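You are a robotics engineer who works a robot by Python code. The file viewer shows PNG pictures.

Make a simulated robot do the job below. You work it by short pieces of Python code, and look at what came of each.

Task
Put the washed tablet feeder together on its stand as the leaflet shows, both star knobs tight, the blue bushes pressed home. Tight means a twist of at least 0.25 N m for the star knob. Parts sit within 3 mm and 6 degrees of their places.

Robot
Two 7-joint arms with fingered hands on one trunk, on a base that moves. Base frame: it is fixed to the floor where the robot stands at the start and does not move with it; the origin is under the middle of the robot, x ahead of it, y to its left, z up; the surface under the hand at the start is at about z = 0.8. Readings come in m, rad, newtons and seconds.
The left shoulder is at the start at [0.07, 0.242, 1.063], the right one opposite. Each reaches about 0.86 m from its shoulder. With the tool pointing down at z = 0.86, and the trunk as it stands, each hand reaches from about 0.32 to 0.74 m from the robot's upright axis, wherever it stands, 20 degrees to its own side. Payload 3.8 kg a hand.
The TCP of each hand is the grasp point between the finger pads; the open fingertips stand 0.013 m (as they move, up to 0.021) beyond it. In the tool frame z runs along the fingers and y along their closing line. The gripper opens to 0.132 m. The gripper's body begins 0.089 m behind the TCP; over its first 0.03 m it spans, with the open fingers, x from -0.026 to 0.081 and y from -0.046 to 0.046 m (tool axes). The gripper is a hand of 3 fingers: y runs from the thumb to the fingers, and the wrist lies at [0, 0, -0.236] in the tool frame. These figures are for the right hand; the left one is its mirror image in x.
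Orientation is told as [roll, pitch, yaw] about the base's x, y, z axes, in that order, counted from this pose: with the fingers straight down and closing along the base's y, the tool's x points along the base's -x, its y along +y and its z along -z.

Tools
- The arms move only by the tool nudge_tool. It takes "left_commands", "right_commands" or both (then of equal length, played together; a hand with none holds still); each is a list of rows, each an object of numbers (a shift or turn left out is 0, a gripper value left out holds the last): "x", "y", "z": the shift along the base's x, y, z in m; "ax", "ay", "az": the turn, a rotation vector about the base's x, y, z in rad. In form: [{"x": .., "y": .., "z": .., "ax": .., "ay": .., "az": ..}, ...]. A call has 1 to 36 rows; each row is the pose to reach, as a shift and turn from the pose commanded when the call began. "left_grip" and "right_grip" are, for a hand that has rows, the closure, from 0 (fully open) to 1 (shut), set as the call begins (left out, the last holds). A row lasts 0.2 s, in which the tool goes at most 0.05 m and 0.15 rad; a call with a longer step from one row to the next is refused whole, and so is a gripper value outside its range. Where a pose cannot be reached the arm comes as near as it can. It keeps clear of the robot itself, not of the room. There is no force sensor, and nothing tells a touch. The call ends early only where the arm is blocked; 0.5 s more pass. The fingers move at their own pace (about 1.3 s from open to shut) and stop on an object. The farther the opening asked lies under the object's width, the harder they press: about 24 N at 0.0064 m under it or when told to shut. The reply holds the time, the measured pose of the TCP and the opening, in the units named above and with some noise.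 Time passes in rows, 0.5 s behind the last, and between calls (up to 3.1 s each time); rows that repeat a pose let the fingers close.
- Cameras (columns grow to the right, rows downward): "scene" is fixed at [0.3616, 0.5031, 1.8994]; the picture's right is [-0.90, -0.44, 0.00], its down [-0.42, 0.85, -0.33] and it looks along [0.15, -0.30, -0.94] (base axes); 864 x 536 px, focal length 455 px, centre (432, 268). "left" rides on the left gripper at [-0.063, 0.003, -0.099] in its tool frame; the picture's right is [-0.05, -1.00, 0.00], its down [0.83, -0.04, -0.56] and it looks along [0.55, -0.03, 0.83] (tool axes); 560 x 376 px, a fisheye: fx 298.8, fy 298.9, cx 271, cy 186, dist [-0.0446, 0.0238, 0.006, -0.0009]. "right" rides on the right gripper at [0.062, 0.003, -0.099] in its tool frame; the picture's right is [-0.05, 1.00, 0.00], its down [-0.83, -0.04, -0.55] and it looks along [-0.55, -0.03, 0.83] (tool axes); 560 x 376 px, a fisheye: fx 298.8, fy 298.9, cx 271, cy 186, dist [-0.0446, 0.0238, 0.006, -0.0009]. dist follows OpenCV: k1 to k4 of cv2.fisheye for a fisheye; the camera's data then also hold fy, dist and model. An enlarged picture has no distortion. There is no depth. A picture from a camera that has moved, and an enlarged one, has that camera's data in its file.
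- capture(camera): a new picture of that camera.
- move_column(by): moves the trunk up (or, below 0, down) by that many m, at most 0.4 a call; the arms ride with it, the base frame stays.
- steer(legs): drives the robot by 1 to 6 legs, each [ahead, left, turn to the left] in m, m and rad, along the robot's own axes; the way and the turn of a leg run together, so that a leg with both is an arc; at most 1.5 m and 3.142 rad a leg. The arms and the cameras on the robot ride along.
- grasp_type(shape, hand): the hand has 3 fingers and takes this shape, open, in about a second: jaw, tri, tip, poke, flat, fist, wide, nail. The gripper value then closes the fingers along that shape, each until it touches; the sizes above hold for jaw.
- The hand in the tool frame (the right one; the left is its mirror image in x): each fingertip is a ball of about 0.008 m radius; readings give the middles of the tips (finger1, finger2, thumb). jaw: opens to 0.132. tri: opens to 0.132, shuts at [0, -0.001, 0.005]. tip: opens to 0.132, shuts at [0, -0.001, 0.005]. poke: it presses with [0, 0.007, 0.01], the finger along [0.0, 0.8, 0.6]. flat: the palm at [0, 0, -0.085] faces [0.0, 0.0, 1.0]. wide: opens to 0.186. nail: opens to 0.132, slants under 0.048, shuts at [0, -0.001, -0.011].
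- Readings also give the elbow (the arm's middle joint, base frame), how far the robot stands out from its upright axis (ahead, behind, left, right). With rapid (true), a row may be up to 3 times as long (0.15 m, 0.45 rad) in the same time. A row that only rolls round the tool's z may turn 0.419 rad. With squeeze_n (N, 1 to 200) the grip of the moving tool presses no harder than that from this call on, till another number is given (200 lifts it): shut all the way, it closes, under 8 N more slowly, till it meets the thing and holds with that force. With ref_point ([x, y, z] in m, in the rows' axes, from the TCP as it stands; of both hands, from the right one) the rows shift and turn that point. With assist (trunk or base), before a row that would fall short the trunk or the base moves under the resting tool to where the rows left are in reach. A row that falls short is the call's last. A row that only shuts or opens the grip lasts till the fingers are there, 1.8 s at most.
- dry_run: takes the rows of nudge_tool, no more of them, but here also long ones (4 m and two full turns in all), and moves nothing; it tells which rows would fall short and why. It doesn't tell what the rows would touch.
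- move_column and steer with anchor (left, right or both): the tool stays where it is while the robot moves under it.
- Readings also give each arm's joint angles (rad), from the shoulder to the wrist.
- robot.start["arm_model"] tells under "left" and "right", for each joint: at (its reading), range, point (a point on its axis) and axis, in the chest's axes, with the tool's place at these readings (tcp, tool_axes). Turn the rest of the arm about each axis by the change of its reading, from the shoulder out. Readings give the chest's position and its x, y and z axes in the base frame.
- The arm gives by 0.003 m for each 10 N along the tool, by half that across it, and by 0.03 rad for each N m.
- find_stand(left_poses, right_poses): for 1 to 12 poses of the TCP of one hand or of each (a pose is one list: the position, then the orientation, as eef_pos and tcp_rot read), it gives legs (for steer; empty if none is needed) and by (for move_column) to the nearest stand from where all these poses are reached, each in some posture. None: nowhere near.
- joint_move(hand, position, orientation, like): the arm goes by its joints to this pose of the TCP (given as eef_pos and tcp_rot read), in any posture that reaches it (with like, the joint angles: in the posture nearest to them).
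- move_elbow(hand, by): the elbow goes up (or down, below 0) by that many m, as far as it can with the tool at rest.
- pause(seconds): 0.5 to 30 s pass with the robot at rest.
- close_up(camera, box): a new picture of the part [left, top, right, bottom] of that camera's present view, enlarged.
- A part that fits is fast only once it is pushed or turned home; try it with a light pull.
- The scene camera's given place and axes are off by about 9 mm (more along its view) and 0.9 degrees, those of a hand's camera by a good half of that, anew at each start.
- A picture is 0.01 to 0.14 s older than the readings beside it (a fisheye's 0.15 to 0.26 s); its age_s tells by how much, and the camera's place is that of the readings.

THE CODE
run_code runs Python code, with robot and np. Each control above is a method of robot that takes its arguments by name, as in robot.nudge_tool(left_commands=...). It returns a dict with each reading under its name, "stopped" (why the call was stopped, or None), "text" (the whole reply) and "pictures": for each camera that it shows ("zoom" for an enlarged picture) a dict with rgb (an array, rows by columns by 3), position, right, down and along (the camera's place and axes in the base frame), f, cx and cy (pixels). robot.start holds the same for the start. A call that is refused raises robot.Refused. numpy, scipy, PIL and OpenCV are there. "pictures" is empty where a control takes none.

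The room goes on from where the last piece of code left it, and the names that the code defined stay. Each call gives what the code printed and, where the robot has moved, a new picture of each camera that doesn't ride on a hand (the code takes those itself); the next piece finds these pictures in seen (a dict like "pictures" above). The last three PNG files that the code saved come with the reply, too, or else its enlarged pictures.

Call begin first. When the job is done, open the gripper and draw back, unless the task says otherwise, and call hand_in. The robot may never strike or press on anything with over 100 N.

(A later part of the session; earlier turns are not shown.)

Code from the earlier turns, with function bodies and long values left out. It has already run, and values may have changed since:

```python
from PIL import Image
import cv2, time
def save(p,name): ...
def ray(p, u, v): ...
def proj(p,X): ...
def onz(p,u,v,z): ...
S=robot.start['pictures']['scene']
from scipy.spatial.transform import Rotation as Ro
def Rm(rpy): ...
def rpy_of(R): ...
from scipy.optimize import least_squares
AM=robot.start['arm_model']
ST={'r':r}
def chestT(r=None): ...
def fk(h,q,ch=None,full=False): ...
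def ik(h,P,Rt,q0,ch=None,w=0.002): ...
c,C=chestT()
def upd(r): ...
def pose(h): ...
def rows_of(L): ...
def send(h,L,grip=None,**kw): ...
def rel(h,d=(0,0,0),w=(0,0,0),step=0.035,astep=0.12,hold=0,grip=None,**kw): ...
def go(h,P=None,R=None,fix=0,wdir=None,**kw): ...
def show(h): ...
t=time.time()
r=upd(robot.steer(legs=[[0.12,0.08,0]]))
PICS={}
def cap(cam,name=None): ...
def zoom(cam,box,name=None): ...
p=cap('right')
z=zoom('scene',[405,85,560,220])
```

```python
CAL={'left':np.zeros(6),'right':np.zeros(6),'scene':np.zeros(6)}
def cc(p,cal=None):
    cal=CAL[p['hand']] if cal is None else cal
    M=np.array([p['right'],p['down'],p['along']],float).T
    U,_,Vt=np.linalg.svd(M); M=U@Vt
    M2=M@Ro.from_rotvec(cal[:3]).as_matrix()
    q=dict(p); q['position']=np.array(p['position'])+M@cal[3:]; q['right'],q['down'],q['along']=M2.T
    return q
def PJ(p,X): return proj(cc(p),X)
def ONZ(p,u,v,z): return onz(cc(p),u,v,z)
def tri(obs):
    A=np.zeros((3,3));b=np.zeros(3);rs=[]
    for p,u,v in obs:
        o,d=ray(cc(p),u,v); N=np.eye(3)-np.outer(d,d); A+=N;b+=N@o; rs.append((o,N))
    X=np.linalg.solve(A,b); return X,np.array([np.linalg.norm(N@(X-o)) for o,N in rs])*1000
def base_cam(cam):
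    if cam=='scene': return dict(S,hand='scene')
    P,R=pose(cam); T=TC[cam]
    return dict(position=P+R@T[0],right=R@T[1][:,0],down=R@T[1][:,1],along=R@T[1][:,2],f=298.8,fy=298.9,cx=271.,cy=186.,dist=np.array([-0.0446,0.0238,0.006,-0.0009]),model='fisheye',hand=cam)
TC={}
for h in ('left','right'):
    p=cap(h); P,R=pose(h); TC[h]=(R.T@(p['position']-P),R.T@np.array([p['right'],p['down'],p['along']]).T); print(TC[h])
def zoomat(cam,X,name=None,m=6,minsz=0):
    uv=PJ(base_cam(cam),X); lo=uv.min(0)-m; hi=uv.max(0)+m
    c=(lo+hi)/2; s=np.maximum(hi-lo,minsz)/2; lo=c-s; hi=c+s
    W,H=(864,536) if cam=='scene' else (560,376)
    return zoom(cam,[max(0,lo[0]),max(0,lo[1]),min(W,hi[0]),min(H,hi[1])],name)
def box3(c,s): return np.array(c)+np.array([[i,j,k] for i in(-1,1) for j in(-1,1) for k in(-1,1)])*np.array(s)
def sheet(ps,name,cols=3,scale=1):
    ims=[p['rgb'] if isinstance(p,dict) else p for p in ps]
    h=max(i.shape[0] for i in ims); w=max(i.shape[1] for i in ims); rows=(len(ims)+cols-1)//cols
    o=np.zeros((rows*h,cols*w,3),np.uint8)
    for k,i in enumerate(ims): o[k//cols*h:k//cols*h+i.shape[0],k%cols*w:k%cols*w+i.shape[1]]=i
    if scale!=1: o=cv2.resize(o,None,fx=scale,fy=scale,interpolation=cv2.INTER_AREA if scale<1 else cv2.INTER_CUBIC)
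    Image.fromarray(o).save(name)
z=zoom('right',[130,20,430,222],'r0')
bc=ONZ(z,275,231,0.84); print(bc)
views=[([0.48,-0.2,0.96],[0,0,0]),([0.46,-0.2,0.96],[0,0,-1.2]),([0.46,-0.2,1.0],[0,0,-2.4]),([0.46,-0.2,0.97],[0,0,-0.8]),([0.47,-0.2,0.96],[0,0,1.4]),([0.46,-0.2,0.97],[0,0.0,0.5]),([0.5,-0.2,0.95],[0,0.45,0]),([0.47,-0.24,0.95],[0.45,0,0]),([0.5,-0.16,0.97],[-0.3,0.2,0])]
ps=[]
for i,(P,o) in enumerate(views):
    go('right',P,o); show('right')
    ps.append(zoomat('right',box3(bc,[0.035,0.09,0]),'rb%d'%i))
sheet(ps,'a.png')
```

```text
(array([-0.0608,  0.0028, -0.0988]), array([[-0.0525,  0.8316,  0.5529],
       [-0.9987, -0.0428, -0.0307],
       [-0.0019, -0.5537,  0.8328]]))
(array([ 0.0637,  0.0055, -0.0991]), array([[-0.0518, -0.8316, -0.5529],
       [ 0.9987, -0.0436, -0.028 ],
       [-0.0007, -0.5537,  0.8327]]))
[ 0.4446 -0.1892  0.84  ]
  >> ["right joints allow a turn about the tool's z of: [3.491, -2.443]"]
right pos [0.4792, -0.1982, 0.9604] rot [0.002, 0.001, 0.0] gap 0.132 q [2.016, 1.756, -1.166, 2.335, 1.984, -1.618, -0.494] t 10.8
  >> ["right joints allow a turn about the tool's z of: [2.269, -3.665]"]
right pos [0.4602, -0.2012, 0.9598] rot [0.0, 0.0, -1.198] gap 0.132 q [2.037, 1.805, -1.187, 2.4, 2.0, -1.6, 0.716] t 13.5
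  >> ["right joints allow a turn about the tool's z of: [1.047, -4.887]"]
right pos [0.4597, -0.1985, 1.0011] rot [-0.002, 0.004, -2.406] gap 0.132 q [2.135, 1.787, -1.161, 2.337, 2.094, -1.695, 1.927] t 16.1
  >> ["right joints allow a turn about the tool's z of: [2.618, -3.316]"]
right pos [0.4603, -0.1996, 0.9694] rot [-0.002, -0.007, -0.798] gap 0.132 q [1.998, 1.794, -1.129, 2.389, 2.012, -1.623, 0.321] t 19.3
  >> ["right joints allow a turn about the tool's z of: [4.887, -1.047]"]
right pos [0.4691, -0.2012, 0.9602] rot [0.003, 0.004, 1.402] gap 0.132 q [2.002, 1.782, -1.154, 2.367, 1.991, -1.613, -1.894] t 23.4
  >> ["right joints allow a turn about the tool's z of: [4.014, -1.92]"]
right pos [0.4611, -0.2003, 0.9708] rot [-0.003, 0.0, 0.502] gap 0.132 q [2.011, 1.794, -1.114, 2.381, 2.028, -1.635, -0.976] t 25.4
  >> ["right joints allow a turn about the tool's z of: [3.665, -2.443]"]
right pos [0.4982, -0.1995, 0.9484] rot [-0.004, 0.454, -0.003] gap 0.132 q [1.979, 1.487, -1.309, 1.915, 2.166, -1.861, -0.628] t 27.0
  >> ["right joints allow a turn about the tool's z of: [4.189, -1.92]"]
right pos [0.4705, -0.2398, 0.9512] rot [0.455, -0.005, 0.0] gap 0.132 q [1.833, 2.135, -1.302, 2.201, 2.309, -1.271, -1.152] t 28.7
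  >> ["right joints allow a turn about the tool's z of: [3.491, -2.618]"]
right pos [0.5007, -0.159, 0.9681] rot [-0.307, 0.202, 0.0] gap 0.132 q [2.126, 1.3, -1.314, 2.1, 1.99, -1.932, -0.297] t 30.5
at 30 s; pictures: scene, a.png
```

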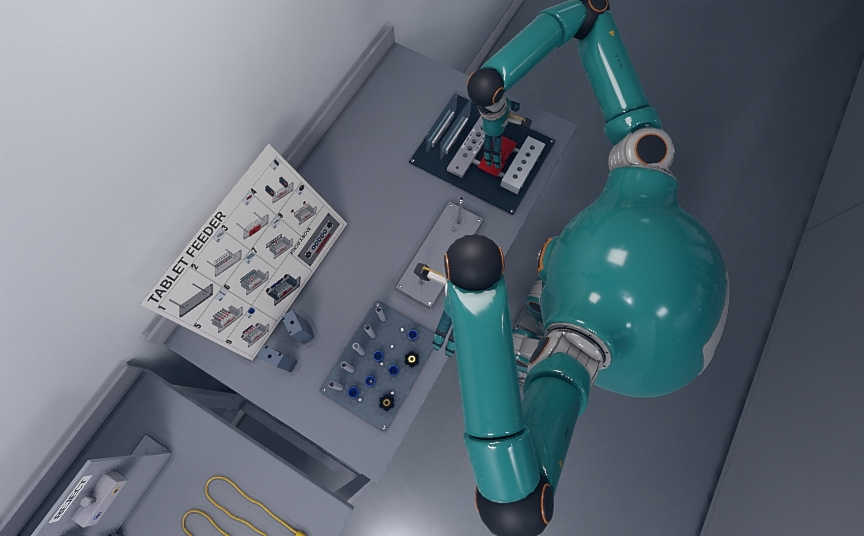

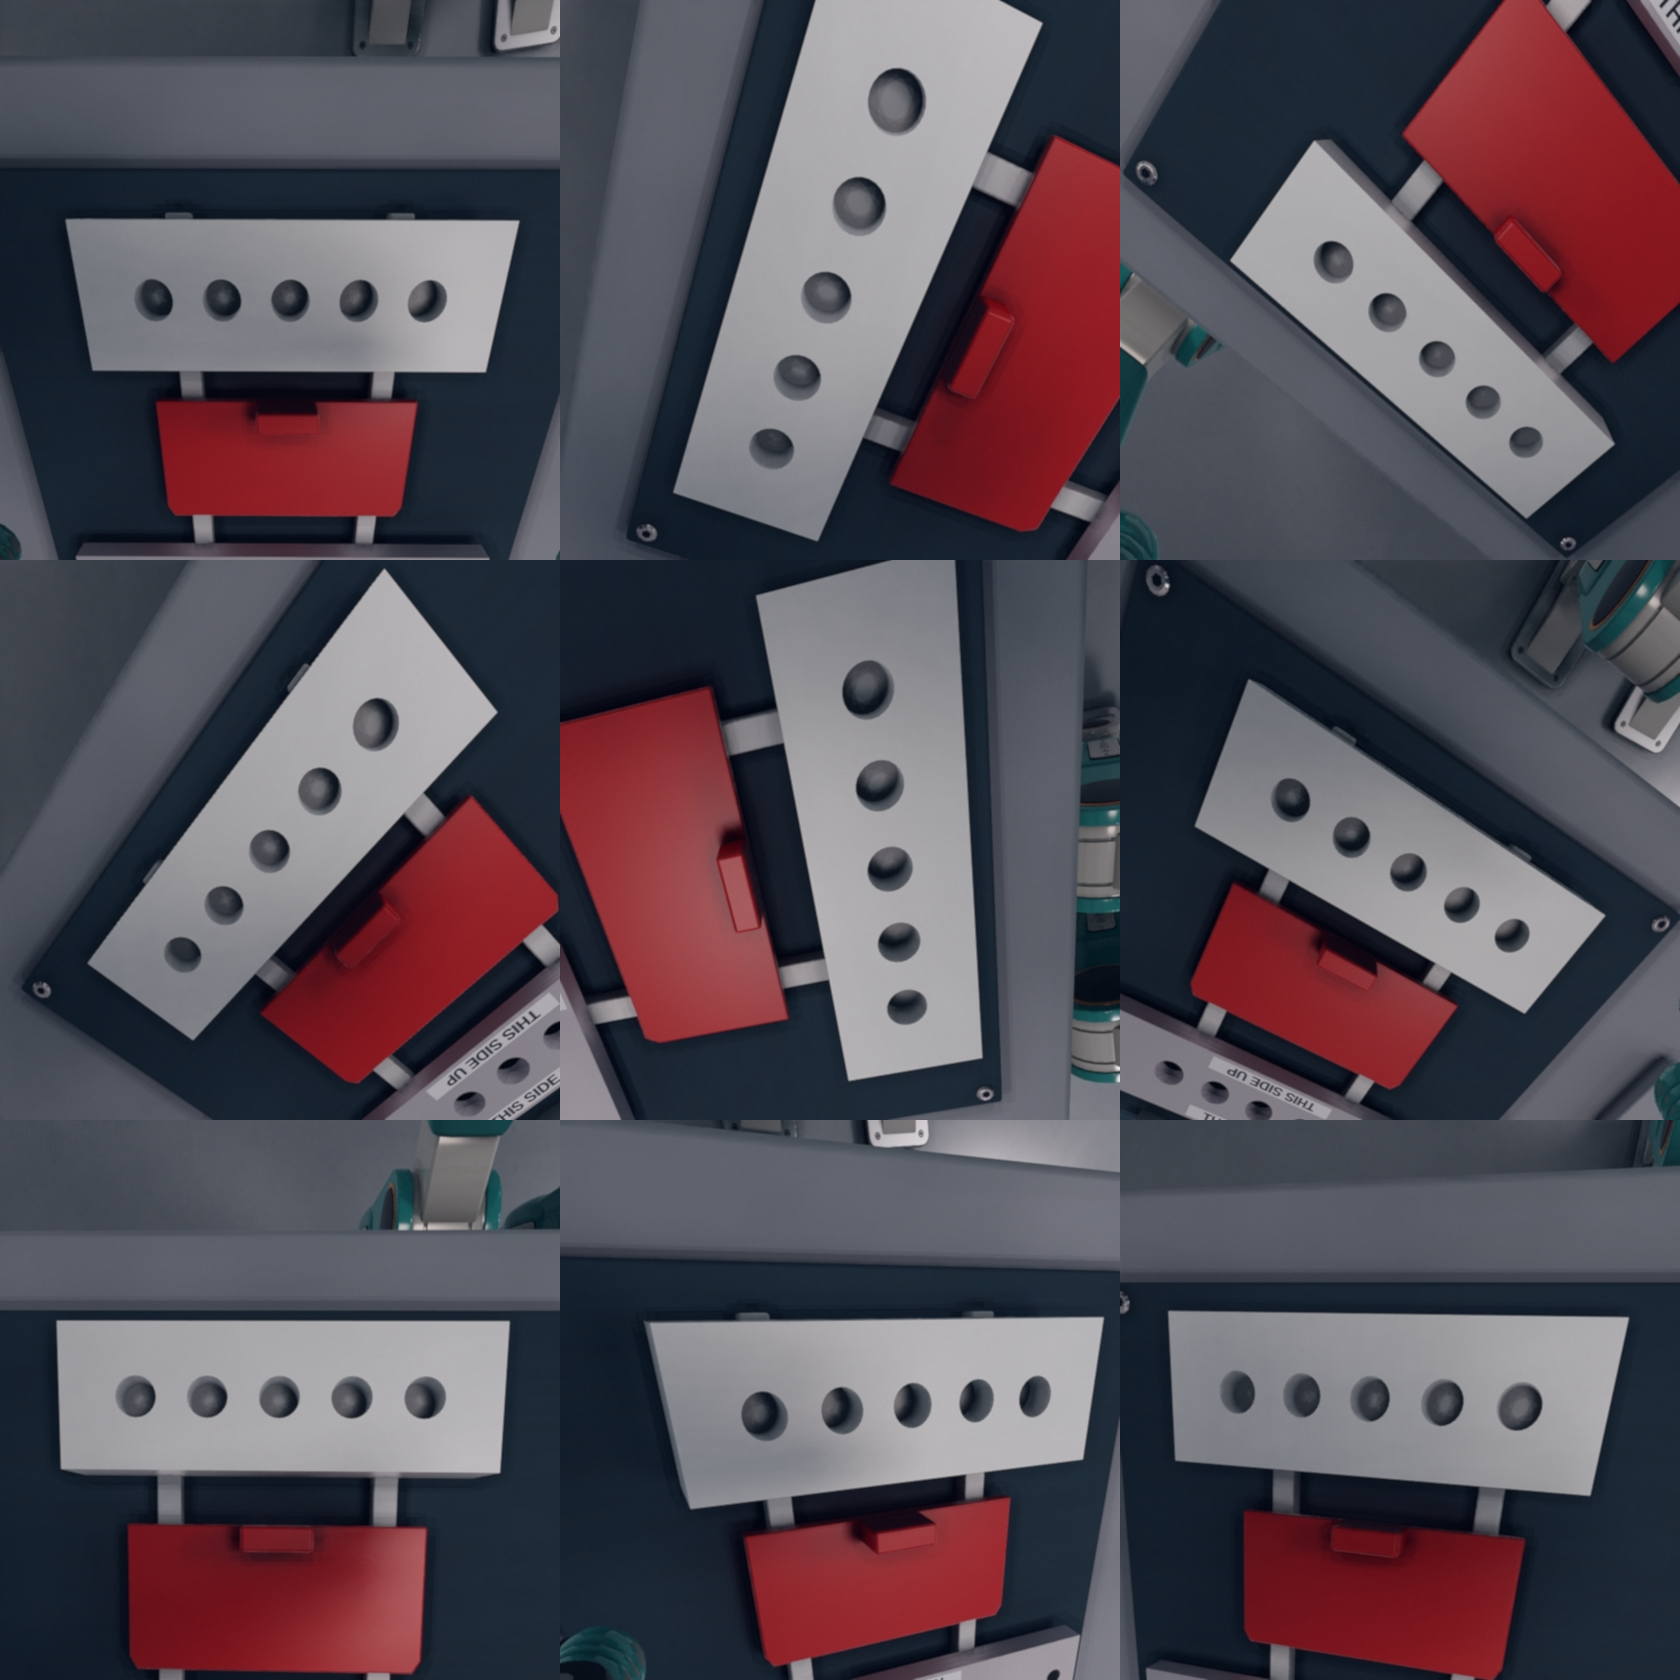

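```python
from scipy.ndimage import map_coordinates, gaussian_filter
names=['r0']+['rb%d'%i for i in range(9)]
for n in names:
    p=PICS[n]; P,R=p['tcp']; M=np.array([p['right'],p['down'],p['along']]).T
    print(n,R.T@(p['position']-P),Ro.from_matrix((R.T@M)@TC['right'][1].T).as_rotvec())
# hole centres by hand
H={'r0':[(188,232),(231,231),(275,231),(318,231),(362,231)],
'rb0':[(154,300),(222,300),(290,300),(358,300),(427,301)],
'rb1':[(772,448),(797,377),(826,297),(859,206),(896,101)],
'rb2':[(1526,442),(1483,401),(1437,358),(1387,312),(1333,261)],
'rb3':[(182,954),(224,905),(269,850),(319,790),(376,724)],
'rb4':[(868,689),(880,785),(890,868),(899,941),(907,1007)],
'rb5':[(1290,799),(1351,836),(1408,871),(1461,904),(1512,935)],
'rb6':[(135,1396),(207,1396),(279,1396),(352,1397),(425,1397)],
'rb7':[(764,1416),(842,1410),(912,1405),(976,1400),(1035,1396)],
'rb8':[(1237,1392),(1301,1395),(1369,1398),(1442,1402),(1520,1406)]}
H={k:np.array(v)%560 for k,v in H.items()}
for n in names: print(n,ONZ(PICS[n],*H[n][0],0.84),ONZ(PICS[n],*H[n][4],0.84))
```

```text
r0 [ 0.0637  0.0055 -0.0991] [-0. -0. -0.]
rb0 [ 0.0632  0.0034 -0.0993] [ 0.0025 -0.0018 -0.0004]
rb1 [ 0.0639  0.0023 -0.0995] [ 0.0009 -0.0015 -0.0013]
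rb2 [ 0.0611  0.0036 -0.0982] [ 0.0004 -0.002   0.002 ]
rb3 [ 0.0629  0.0019 -0.0989] [ 0.0015 -0.0011 -0.0006]
rb4 [ 0.0629  0.0038 -0.0977] [ 0.0007 -0.0033 -0.0006]
rb5 [ 0.0631  0.0038 -0.0971] [-0.0012 -0.0024  0.002 ]
rb6 [ 0.0636  0.0029 -0.1   ] [ 0.0011 -0.0024 -0.0012]
rb7 [ 0.0629  0.0016 -0.0997] [0.0017 0.0001 0.0013]
rb8 [ 0.0631  0.0018 -0.0986] [ 0.001  -0.0013  0.0047]
r0 [ 0.4424 -0.2418  0.84  ] [ 0.4474 -0.1367  0.84  ]
rb0 [ 0.4452 -0.2418  0.84  ] [ 0.451  -0.1361  0.84  ]
rb1 [ 0.4421 -0.2517  0.84  ] [ 0.4482 -0.1451  0.84  ]
rb2 [ 0.432  -0.2559  0.84  ] [ 0.4412 -0.1493  0.84  ]
rb3 [ 0.4458 -0.2494  0.84  ] [ 0.4469 -0.143   0.84  ]
rb4 [ 0.4333 -0.2415  0.84  ] [ 0.4344 -0.1347  0.84  ]
rb5 [ 0.4389 -0.2394  0.84  ] [ 0.4464 -0.1326  0.84  ]
rb6 [ 0.4391 -0.2425  0.84  ] [ 0.4449 -0.1366  0.84  ]
rb7 [ 0.4418 -0.242   0.84  ] [ 0.4482 -0.1332  0.84  ]
rb8 [ 0.4393 -0.2436  0.84  ] [ 0.4453 -0.1387  0.84  ]
at 30 s; pictures: none, as the robot has not moved
```

```python
def Rz(a): return Ro.from_euler('z',a).as_matrix()
Mn=TC['right'][1]; 
tn=np.array([0.062,0.003,-0.099])
def viaTCP(p):
    P,R=p['tcp']; q=dict(p); q['position']=P+R@tn; q['right'],q['down'],q['along']=(R@Mn).T; return q
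def holes(x): return np.array(x[:3])+np.outer(np.arange(-2,3)*x[4],Rz(x[3])@[0,1,0])
for mode in ('cam','tcp'):
    def f(x):
        return np.concatenate([(proj(cc(PICS[n] if mode=='cam' else viaTCP(PICS[n]),x[5:]),holes(x))-H[n]).ravel()/PICS[n]['f']*200 for n in names])
    s=least_squares(f,np.r_[0.44,-0.19,0.84,0,0.026,np.zeros(6)],x_scale=0.01)
    print(mode,s.x,np.sqrt(np.mean(s.fun**2))); print(s.fun.reshape(10,5,2).mean(1).T.round(2))
```

```text
cam [ 0.4377 -0.1939  0.8449 -0.0733  0.0275 -0.0069 -0.018   0.0173 -0.0024 -0.0018 -0.0158] 1.0822307540645764
[[ 0.25 -1.07 -0.05  0.18  0.25 -0.73 -0.3   0.17  1.06  0.2 ]
 [-0.17 -2.67  0.36  0.07 -0.03  0.74 -1.1   0.03  0.9   1.85]]
tcp [ 0.4387 -0.1949  0.8458 -0.0281  0.0273 -0.0044  0.0294 -0.0102 -0.0117 -0.0014 -0.0138] 1.1171814192746081
[[ 0.9  -0.    0.44  0.5  -0.15 -0.79  0.14 -0.56  0.48 -1.02]
 [-0.53 -2.55 -0.44  0.46  0.3   0.88 -1.07  0.23  0.79  1.95]]
at 30 s; pictures: none, as the robot has not moved
```

```python
def send(h,L,grip=None,**kw):
    a={h+'_commands':rows_of(L)}
    if grip is not None: a[h+'_grip']=float(grip)
    r=upd(robot.nudge_tool(**a,**kw))
    extra=[l for l in r['text'].split('\n') if not any(l.startswith(k) for k in ('time','left_','right_','trunk travel','robot x','stands out','chest')) and 'joints allow' not in l]
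    if extra: print('  >>',extra)
    return r
def wait(s=0.5): return upd(robot.pause(seconds=s))
def chk(h='right'):
    p=cap(h); P,R=p['tcp']; M=np.array([p['right'],p['down'],p['along']]).T
    print('  ',ST['r']['time'],P,ST['r'][h+'_tcp_rot'],p['position'],p['along'],R.T@(p['position']-P),Ro.from_matrix((R.T@M)@TC[h][1].T).as_rotvec(),'fk',fk(h,ST['r'][h+'_joint angles'])[0]-P,ST['r']['chest position'],ST['r']['robot x, y, heading'])
chk(); wait(); chk()
go('right',[0.48,-0.2,0.96],[0,0,0]); chk(); wait(); chk(); wait(1); chk()
for d in ([0.01,0,0],[-0.01,0,0],[0.001,0,0],[-0.001,0,0],[0,0,0]):
    rel('right',d); print(d); chk(); wait(); chk()
```

```text
30.5 [ 0.5007 -0.159   0.9681] [-0.307, 0.202, 0.0] [ 0.4576 -0.1275  1.0723] [ 0.3854 -0.2814 -0.8787] [ 0.0631  0.0018 -0.0986] [ 0.001  -0.0013  0.0047] fk [-0.0003 -0.0012  0.0012] [0.1594, 0.0793, 1.0784] [0.1182, 0.0782, -0.006]
   31.0 [ 0.501  -0.1602  0.969 ] [-0.304, 0.2, -0.001] [ 0.457  -0.1283  1.0733] [ 0.3866 -0.2767 -0.8798] [ 0.0639  0.0024 -0.0987] [ 0.0001 -0.0012  0.0007] fk [0.     0.0001 0.0015] [0.1594, 0.0792, 1.0783] [0.1183, 0.0782, -0.006]
   32.2 [ 0.4793 -0.1984  0.961 ] [0.001, -0.003, 0.003] [ 0.4158 -0.1971  1.059 ] [ 0.5579 -0.0279 -0.8294] [ 0.0632  0.0016 -0.0982] [ 0.0004 -0.003   0.0035] fk [ 0.0007  0.0001 -0.0001] [0.161, 0.0804, 1.073] [0.1183, 0.0782, -0.006]
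   32.7 [ 0.4795 -0.1984  0.9612] [-0.001, -0.001, 0.001] [ 0.4157 -0.1959  1.0589] [ 0.5565 -0.0289 -0.8303] [ 0.0637  0.0025 -0.0978] [-0.0008 -0.0034  0.0023] fk [ 0.0003  0.0003 -0.0007] [0.1611, 0.0804, 1.073] [0.1183, 0.0782, -0.006]
   33.7 [ 0.4795 -0.1984  0.9612] [-0.001, -0.001, 0.001] [ 0.4157 -0.1958  1.0589] [ 0.5563 -0.029  -0.8305] [ 0.0637  0.0026 -0.0978] [-0.0006 -0.0031  0.0022] fk [ 0.0003  0.0003 -0.0007] [0.1611, 0.0804, 1.073] [0.1183, 0.0782, -0.006]
[0.01, 0, 0]
   34.3 [ 0.4904 -0.1992  0.9602] [0.001, 0.001, 0.001] [ 0.4265 -0.1963  1.0595] [ 0.5546 -0.03   -0.8315] [ 0.064   0.0031 -0.0992] [ 0.004 -0.003  0.   ] fk [-0.0003  0.0004  0.0003] [0.1612, 0.0804, 1.073] [0.1183, 0.0782, -0.006]
   34.8 [ 0.4902 -0.1989  0.9599] [-0.001, 0.001, 0.001] [ 0.4263 -0.196   1.0591] [ 0.5557 -0.03   -0.8308] [ 0.064   0.0029 -0.0991] [ 0.0022 -0.0043 -0.0002] fk [-0.0003  0.0002 -0.0002] [0.1611, 0.0804, 1.073] [0.1183, 0.0782, -0.006]
[-0.01, 0, 0]
   35.4 [ 0.4789 -0.199   0.96  ] [-0.001, -0.001, 0.001] [ 0.4163 -0.197   1.0584] [ 0.5562 -0.0275 -0.8305] [ 0.0625  0.002  -0.0985] [-0.0012 -0.0029  0.0003] fk [ 0.0008  0.0008 -0.0004] [0.161, 0.0804, 1.073] [0.1183, 0.0782, -0.006]
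   35.9 [ 0.479  -0.1992  0.9601] [0.001, -0.001, 0.001] [ 0.4165 -0.1972  1.0586] [ 0.5551 -0.0275 -0.8313] [ 0.0624  0.0022 -0.0986] [ 0.0007 -0.0016  0.0005] fk [ 0.0009  0.001  -0.0003] [0.1611, 0.0804, 1.073] [0.1183, 0.0782, -0.006]
[0.001, 0, 0]
   36.3 [ 0.4816 -0.1999  0.9609] [0.001, -0.001, 0.001] [ 0.4182 -0.1976  1.0581] [ 0.5561 -0.0282 -0.8307] [ 0.0633  0.0025 -0.0973] [ 0.0018 -0.0027 -0.    ] fk [-0.0003  0.0012 -0.0012] [0.1611, 0.0804, 1.073] [0.1183, 0.0782, -0.006]
   36.8 [ 0.4815 -0.1998  0.9607] [-0.001, -0.001, 0.001] [ 0.4181 -0.1975  1.0579] [ 0.556  -0.0284 -0.8307] [ 0.0633  0.0023 -0.0973] [ 0.0002 -0.0027 -0.0002] fk [-0.0002  0.0011 -0.001 ] [0.1611, 0.0804, 1.073] [0.1183, 0.0782, -0.006]
[-0.001, 0, 0]
   37.3 [ 0.4797 -0.2     0.9596] [-0.001, -0.001, 0.001] [ 0.4156 -0.1969  1.0597] [ 0.5559 -0.0285 -0.8307] [ 0.064   0.0031 -0.1002] [-0.0005 -0.0026  0.001 ] fk [0.0006 0.0016 0.0001] [0.1611, 0.0804, 1.073] [0.1183, 0.0782, -0.006]
   37.8 [ 0.4798 -0.2001  0.9597] [0.001, -0.001, 0.001] [ 0.4157 -0.1969  1.0598] [ 0.5561 -0.0283 -0.8306] [ 0.064   0.0034 -0.1002] [ 0.0012 -0.0028  0.0012] fk [0.0005 0.0017 0.    ] [0.1611, 0.0804, 1.073] [0.1183, 0.0782, -0.006]
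[0, 0, 0]
   38.1 [ 0.4798 -0.2001  0.9597] [0.001, -0.001, 0.001] [ 0.4157 -0.197   1.0598] [ 0.556  -0.0284 -0.8307] [ 0.064   0.0033 -0.1002] [ 0.0012 -0.0027  0.0013] fk [0.0005 0.0017 0.    ] [0.1611, 0.0804, 1.073] [0.1183, 0.0782, -0.006]
   38.6 [ 0.4798 -0.2001  0.9597] [-0.001, -0.001, 0.001] [ 0.4157 -0.197   1.0597] [ 0.556  -0.0284 -0.8307] [ 0.064   0.0031 -0.1001] [-0.0008 -0.0027  0.0013] fk [0.0005 0.0017 0.    ] [0.1611, 0.0804, 1.073] [0.1183, 0.0782, -0.006]
at 39 s; pictures: scene
```

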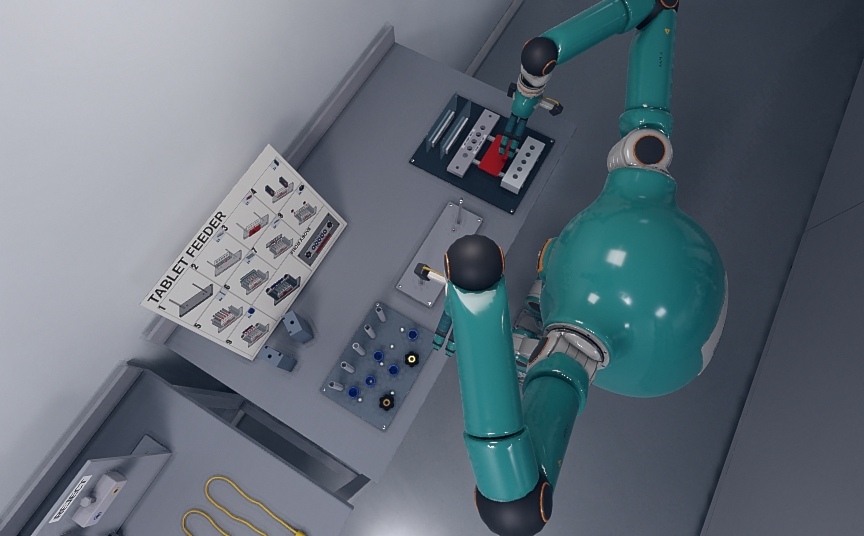

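```python
CMD={'right':(np.array([0.4799,-0.1992,0.9602]),Rm([0,-0.001,0.001])),'left':pose('left')}
LOG={'left':[],'right':[]}
def send(h,L,grip=None,**kw):
    a={h+'_commands':rows_of(L)}
    if grip is not None: a[h+'_grip']=float(grip)
    r=upd(robot.nudge_tool(**a,**kw))
    extra=[l for l in r['text'].split('\n') if not any(l.startswith(k) for k in ('time','left_','right_','trunk travel','robot x','stands out','chest')) and 'joints allow' not in l]
    if extra: print('  >>',extra)
    P,R=CMD[h]; CMD[h]=(P+np.array(L[-1][0]),Ro.from_rotvec(np.array(L[-1][1],float)).as_matrix()@R)
    if r.get('stopped') or extra:
        print('  cmd-meas',CMD[h][0]-pose(h)[0]); ST['warn']=True
        if r.get('stopped'): CMD[h]=pose(h)
    return r
def go(h,P=None,R=None,wdir=None,**kw):
    p,Rc=CMD[h]; P=p if P is None else np.array(P,float); R=Rc if R is None else R
    if np.ndim(R)==1: R=Rm(R)
    w=Ro.from_matrix(R@Rc.T).as_rotvec()
    if wdir is not None and w[2]*wdir<0 and np.linalg.norm(w)>1: w=w*(1-2*np.pi/np.linalg.norm(w))
    return rel(h,P-p,w,**kw)
def err(h):
    P,R=pose(h); return np.r_[(P-CMD[h][0])*1000,Ro.from_matrix(R@CMD[h][1].T).as_rotvec()*1000]
def errfk(h):
    P,R=fk(h,ST['r'][h+'_joint angles']); return np.r_[(P-CMD[h][0])*1000,Ro.from_matrix(R@CMD[h][1].T).as_rotvec()*1000]
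def show(h):
    r=ST['r']; print(h,'cmd',CMD[h][0],rpy_of(CMD[h][1]).round(3),'err',err(h).round(1),'gap',r[h+'_finger_gap'],'q',np.round(r[h+'_joint angles'],2),'t',r['time'])
def tag(p,cam,name):
    p['hand']=cam
    if cam!='scene': p['tcp']=pose(cam); p['cmd']=CMD[cam]; p['fk']=fk(cam,ST['r'][cam+'_joint angles']); p['gap']=ST['r'][cam+'_finger_gap']
    if name: PICS[name]=p
    return p
def cap(cam,name=None): return tag(dict(robot.capture(camera=cam)['pictures'][cam]),cam,name)
def zoom(cam,box,name=None): return tag(dict(robot.close_up(camera=cam,box=[int(round(b)) for b in box])['pictures']['zoom']),cam,name)
bc=np.array([0.439,-0.194,0.845])
views=[([0.48,-0.2,0.96],[0,0,0]),([0.46,-0.22,0.98],[0,0,-1.3]),([0.44,-0.21,1.0],[0,0,-2.6]),([0.46,-0.2,0.97],[0,0,-0.8]),([0.47,-0.17,0.98],[0,0,1.5]),([0.46,-0.2,1.05],[0,0.0,0.5]),([0.48,-0.2,0.92],[0,0.5,0]),([0.47,-0.24,0.93],[0.45,0,0]),([0.5,-0.16,0.95],[-0.3,0.2,0]),([0.47,-0.2,0.91],[0,0.2,0]),([0.44,-0.2,1.0],[0,0.2,2.2]),([0.48,-0.2,0.96],[0,0,0])]
ps=[]
for i,(P,o) in enumerate(views):
    go('right',P,o); wait(1.0); show('right'); print('     fk',errfk('right').round(1))
    ps.append(zoomat('right',box3(bc,[0.035,0.09,0]),'rb%d'%i))
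sheet(ps,'a.png',4,0.7)
```

```text
right cmd [ 0.48 -0.2   0.96] [ 0.  0. -0.] err [ 1.  -1.1 -0.4 -1.  -1.   1. ] gap 0.132 q [ 2.13  1.76 -1.3   2.34  1.97 -1.59 -0.51] t 40.0
     fk [ 0.7  0.8  0.1 -0.7 -2.5 -0.2]
right cmd [ 0.46 -0.22  0.98] [ 0.   0.  -1.3] err [-0.3 -0.2  0.   1.3 -4.8 -5. ] gap 0.132 q [ 2.12  1.87 -1.23  2.36  2.04 -1.65  0.74] t 43.7
     fk [ 0.1  1.  -0.3 -0.3 -5.3 -2.8]
right cmd [ 0.44 -0.21  1.  ] [ 0.   0.  -2.6] err [ 0.  -0.1  0.1 -1.9 -4.6 -2. ] gap 0.132 q [ 2.13  1.87 -1.13  2.39  2.13 -1.7   2.1 ] t 47.3
     fk [ 0.1  0.4 -0.1 -2.6 -4.2 -3.1]
right cmd [ 0.46 -0.2   0.97] [ 0.   0.  -0.8] err [ 0.5 -0.1  1.5 -0.  -1.4  0. ] gap 0.132 q [ 1.94  1.8  -1.04  2.38  2.03 -1.64  0.32] t 51.7
     fk [-0.   0.6 -0.1  1.7 -1.2 -0.7]
right cmd [ 0.47 -0.17  0.98] [0.  0.  1.5] err [ 0.3 -0.1  0.6  1.1  1.9 -5. ] gap 0.132 q [ 1.99  1.66 -1.03  2.34  2.04 -1.68 -1.86] t 57.0
     fk [-0.1  1.5 -0.5 -1.   2.6 -1.9]
right cmd [ 0.46 -0.2   1.05] [0.  0.  0.5] err [-0.9 -1.1  0.8  5.3  2.9 -1. ] gap 0.132 q [ 2.11  1.74 -0.96  2.22  2.19 -1.86 -0.96] t 60.2
     fk [ 0.2  0.2 -0.   3.4  2.   0.9]
right cmd [ 0.48 -0.2   0.92] [0.  0.5 0. ] err [-0.1 -0.8  0.7  1.8 -0.  -3. ] gap 0.132 q [ 1.87  1.5  -1.27  1.98  2.15 -1.83 -0.61] t 62.9
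     fk [ 0.1  0.1  0.3  1.9 -0.6 -1.4]
right cmd [ 0.47 -0.24  0.93] [0.45 0.   0.  ] err [ 1.1 -1.1 -0.3 -1.   2.  -8. ] gap 0.132 q [ 1.72  2.14 -1.26  2.22  2.29 -1.2  -1.18] t 65.5
     fk [ 0.8 -1.1 -0.7 -2.8  0.8 -6.4]
right cmd [ 0.5  -0.16  0.95] [-0.3  0.2  0. ] err [-0.6 -1.9  0.7  3.9  0.   0.2] gap 0.132 q [ 2.11  1.31 -1.3   2.13  1.98 -1.92 -0.29] t 68.3
     fk [-0.4 -0.2  1.5  3.2 -0.8 -0.5]
right cmd [ 0.47 -0.2   0.91] [-0.   0.2  0. ] err [-0.9 -0.8 -0.2 -2.9 -4.  -3.4] gap 0.132 q [ 1.91  1.68 -1.24  2.26  1.99 -1.61 -0.53] t 70.3
     fk [ 0.6  0.2  1.4 -0.4 -6.5 -6.8]
right cmd [ 0.44 -0.2   1.  ] [0.  0.2 2.2] err [-1.3 -0.6  0.9  0.6 -0.8 -3.8] gap 0.132 q [ 2.02  1.72 -0.9   2.5   2.04 -1.82 -2.46] t 75.5
     fk [-0.3 -0.3 -0.1  1.5 -2.7 -2.9]
right cmd [ 0.48 -0.2   0.96] [-0.  0.  0.] err [ 0.2 -0.7 -1.6 -1.   2.  -1. ] gap 0.132 q [ 1.92  1.75 -1.06  2.33  1.98 -1.64 -0.5 ] t 80.7
     fk [ 0.4 -1.2 -0.9  1.2  3.  -0.9]
at 81 s; pictures: scene, a.png
```

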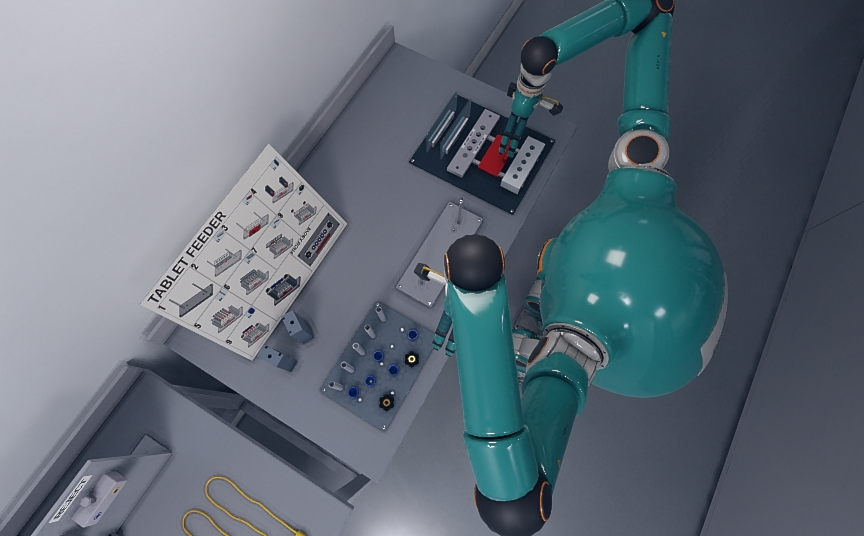

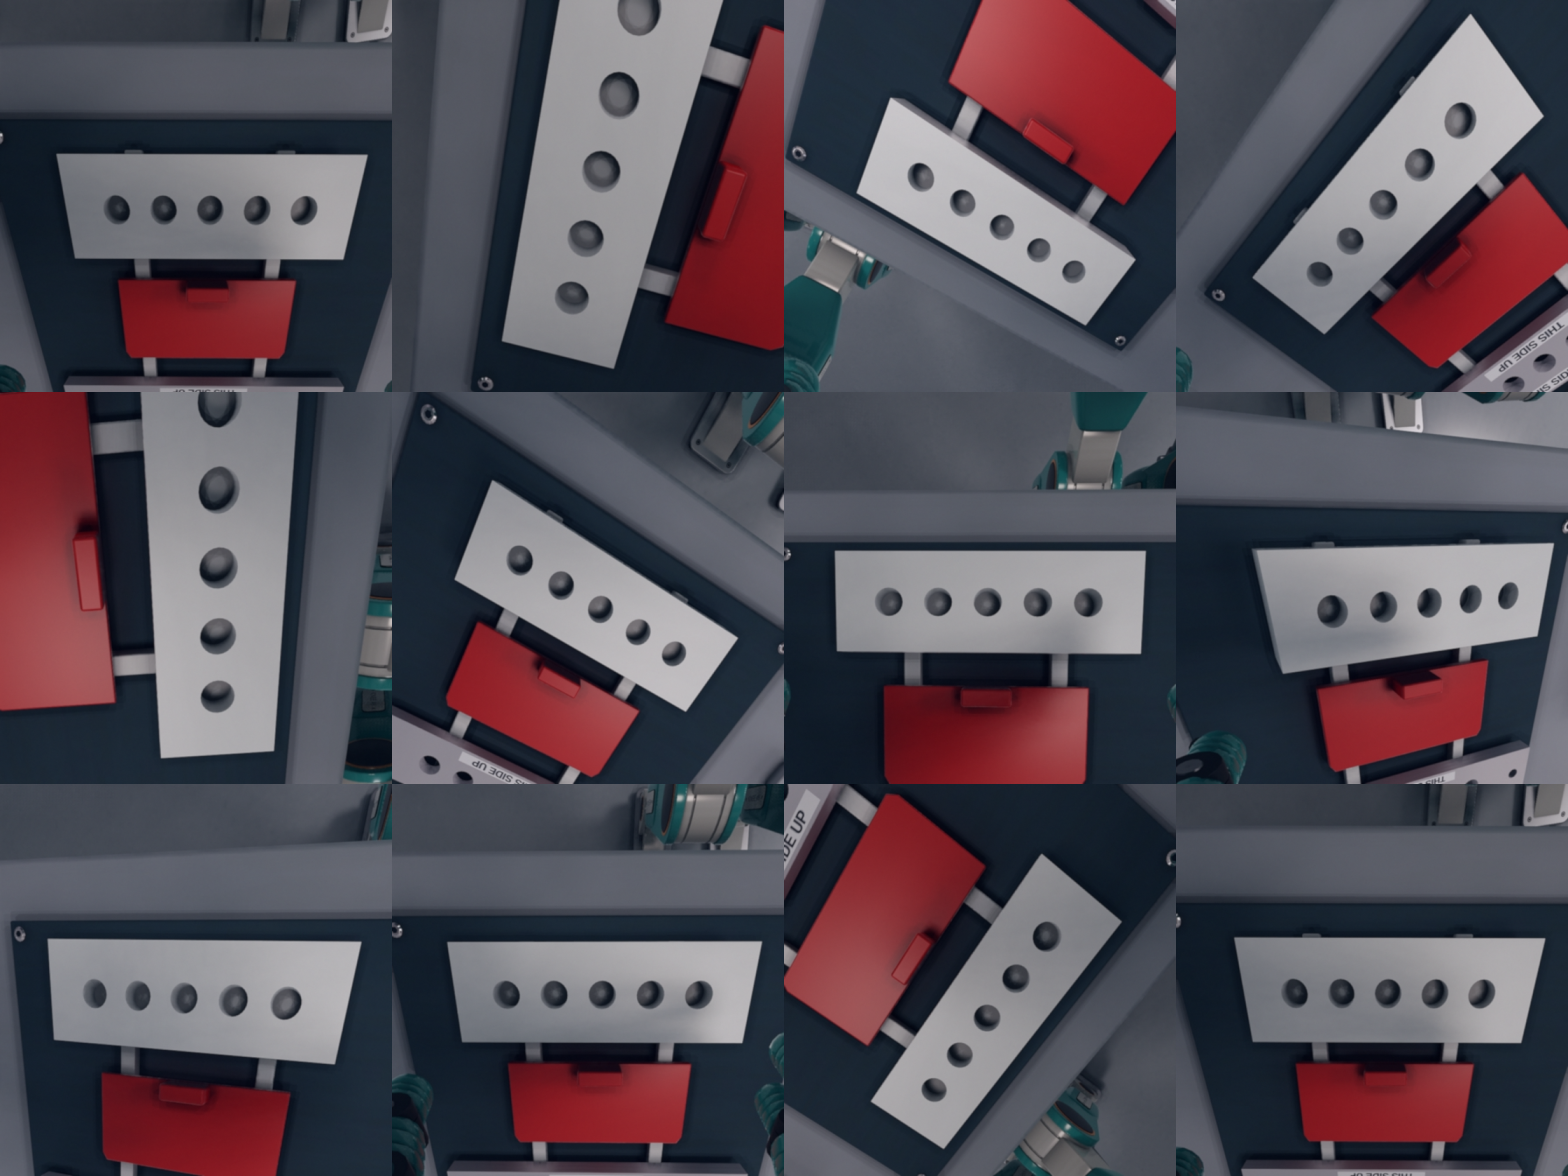

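```python
def seg(a,b,n=12,trim=0.06):
    a=np.array(a,float);b=np.array(b,float); t=np.linspace(trim,1-trim,n)[:,None]
    return a+(b-a)*t, np.tile((b-a)/np.linalg.norm(b-a),(n,1))
def circ(c,r,n=24,a0=0,a1=2*np.pi,R=np.eye(3)):
    a=a0+(np.arange(n)+0.5)/n*(a1-a0)
    return np.array(c)+r*np.c_[np.cos(a),np.sin(a),0*a]@R.T, np.c_[-np.sin(a),np.cos(a),0*a]@R.T
def cat(L): return np.vstack([l[0] for l in L]),np.vstack([l[1] for l in L])
def poly(V,n=12,closed=True):
    return cat([seg(V[i],V[(i+1)%len(V)],n) for i in range(len(V) if closed else len(V)-1)])
def rect(a,b,z,n=12,c=(0,0)): return poly([[c[0]-a,c[1]-b,z],[c[0]+a,c[1]-b,z],[c[0]+a,c[1]+b,z],[c[0]-a,c[1]+b,z]],n)
def xf(m,P,R): return m[0]@R.T+P, m[1]@R.T
def smooth(p):
    if '_g' not in p: p['_g']=gaussian_filter(p['rgb'].astype(np.float32),(1.0,1.0,0))
    return p['_g']
def search(p,cam,m,k,thr=2.0,pol=None):
    g=smooth(p); uv=proj(cam,m[0]); t=proj(cam,m[0]+m[1]*1e-4)-uv; t/=np.linalg.norm(t,axis=1)[:,None]+1e-12; n=np.c_[-t[:,1],t[:,0]]
    s=np.arange(-k-1,k+1.01,0.5); prof=0
    for o in (-1.5,0,1.5):
        xy=uv[:,None]+n[:,None]*s[None,:,None]+t[:,None]*o
        prof=prof+np.stack([map_coordinates(g[...,c],[xy[...,1],xy[...,0]],order=1,mode='nearest') for c in range(3)],-1)/3
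    dd=prof[:,2:]-prof[:,:-2]
    d=np.linalg.norm(dd,axis=2)/3**.5
    if pol is not None: d=d*((dd.sum(2)*np.array(pol).reshape(-1,1))>=0)
    ss=s[1:-1]; dw=d*np.exp(-0.5*(ss/(k*0.9))**2)
    i=np.clip(dw.argmax(1),1,len(ss)-2); ar=np.arange(len(i)); a,b,c=d[ar,i-1],d[ar,i],d[ar,i+1]
    off=np.clip(0.5*(a-c)/(a-2*b+c-1e-9),-1,1); so=ss[i]+0.5*off
    Hh,Ww=g.shape[:2]; ok=(b>thr)&(uv[:,0]>3)&(uv[:,0]<Ww-4)&(uv[:,1]>3)&(uv[:,1]<Hh-4)&(np.abs(so)<k)
    return uv+n*so[:,None],n,ok
def efit(pics,fun,x0,ks=(12,8,5,3,2),prior=None,thr=2.0,xs=1e-3,verbose=True):
    # fun(x,i)->(cam,model)
    x=np.array(x0,float)
    for k in ks:
        M=[]
        for i,p in enumerate(pics):
            o=fun(x,i); M.append(search(p,o[0],o[1],k,thr,o[2] if len(o)>2 else None))
        def f(x):
            r=[]
            for i,(q,n,ok) in enumerate(M):
                o=fun(x,i); r.append(((proj(o[0],o[1][0])-q)*n).sum(1)[ok])
            if prior is not None: r.append(np.atleast_1d(prior(x)))
            return np.concatenate(r)
        s=least_squares(f,x,loss='soft_l1' if k>4 else 'cauchy',f_scale=max(0.6,k/5),x_scale=xs,max_nfev=15); x=s.x
    if verbose: print('efit used',[int(m[2].sum()) for m in M],'of',len(M[0][2]),'med',np.median(np.abs(s.fun)).round(2))
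    return x
def overlay(p,cam,m,sc=2,col=(0,255,0),im=None):
    if im is None: im=cv2.resize(p['rgb'],None,fx=sc,fy=sc,interpolation=cv2.INTER_CUBIC)
    for u,v in proj(cam,m[0] if isinstance(m,tuple) else m):
        if abs(u)<5000 and abs(v)<5000: cv2.circle(im,(int(((u+.5)*sc-.5)*16),int(((v+.5)*sc-.5)*16)),16,col,-1,cv2.LINE_AA,4)
    return im
def blockm(L,W,d,r): return cat([rect(W/2,L/2,0,14)]+[circ([0,i*d,0],r,16) for i in range(-2,3)])
def withpose(p,P,M):
    q=dict(p); q['position']=P; q['right'],q['down'],q['along']=M.T; return q
def camPM(p): return np.array(p['position']),np.array([p['right'],p['down'],p['along']]).T
p=PICS['rb0']; print([ONZ(p,*np.array(u)/0.7,0.845) for u in [(57,153),(367,154),(345,259),(75,259),(117,209),(303,210)]])
pics=[PICS['rb%d'%i] for i in range(12)]
def fun(x,i): return cc(pics[i],x[4:10]),xf(blockm(x[10],x[11],x[12],x[13]),x[:3],Rz(x[3]))
x0=np.r_[0.4377,-0.1939,0.8449,-0.0733,-0.0069,-0.018,0.0173,-0.0024,-0.0018,-0.0158,0.176,0.06,0.0275,0.0078]
sheet([overlay(pics[i],*fun(x0,i),1) for i in range(12)],'a.png',4,0.8)
```

```text
[array([ 0.4133, -0.2674,  0.845 ]), array([ 0.4219, -0.1081,  0.845 ]), array([ 0.4744, -0.1093,  0.845 ]), array([ 0.4662, -0.2709,  0.845 ]), array([ 0.4406, -0.2411,  0.845 ]), array([ 0.4464, -0.1377,  0.845 ])]
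at 81 s; pictures: a.png
```

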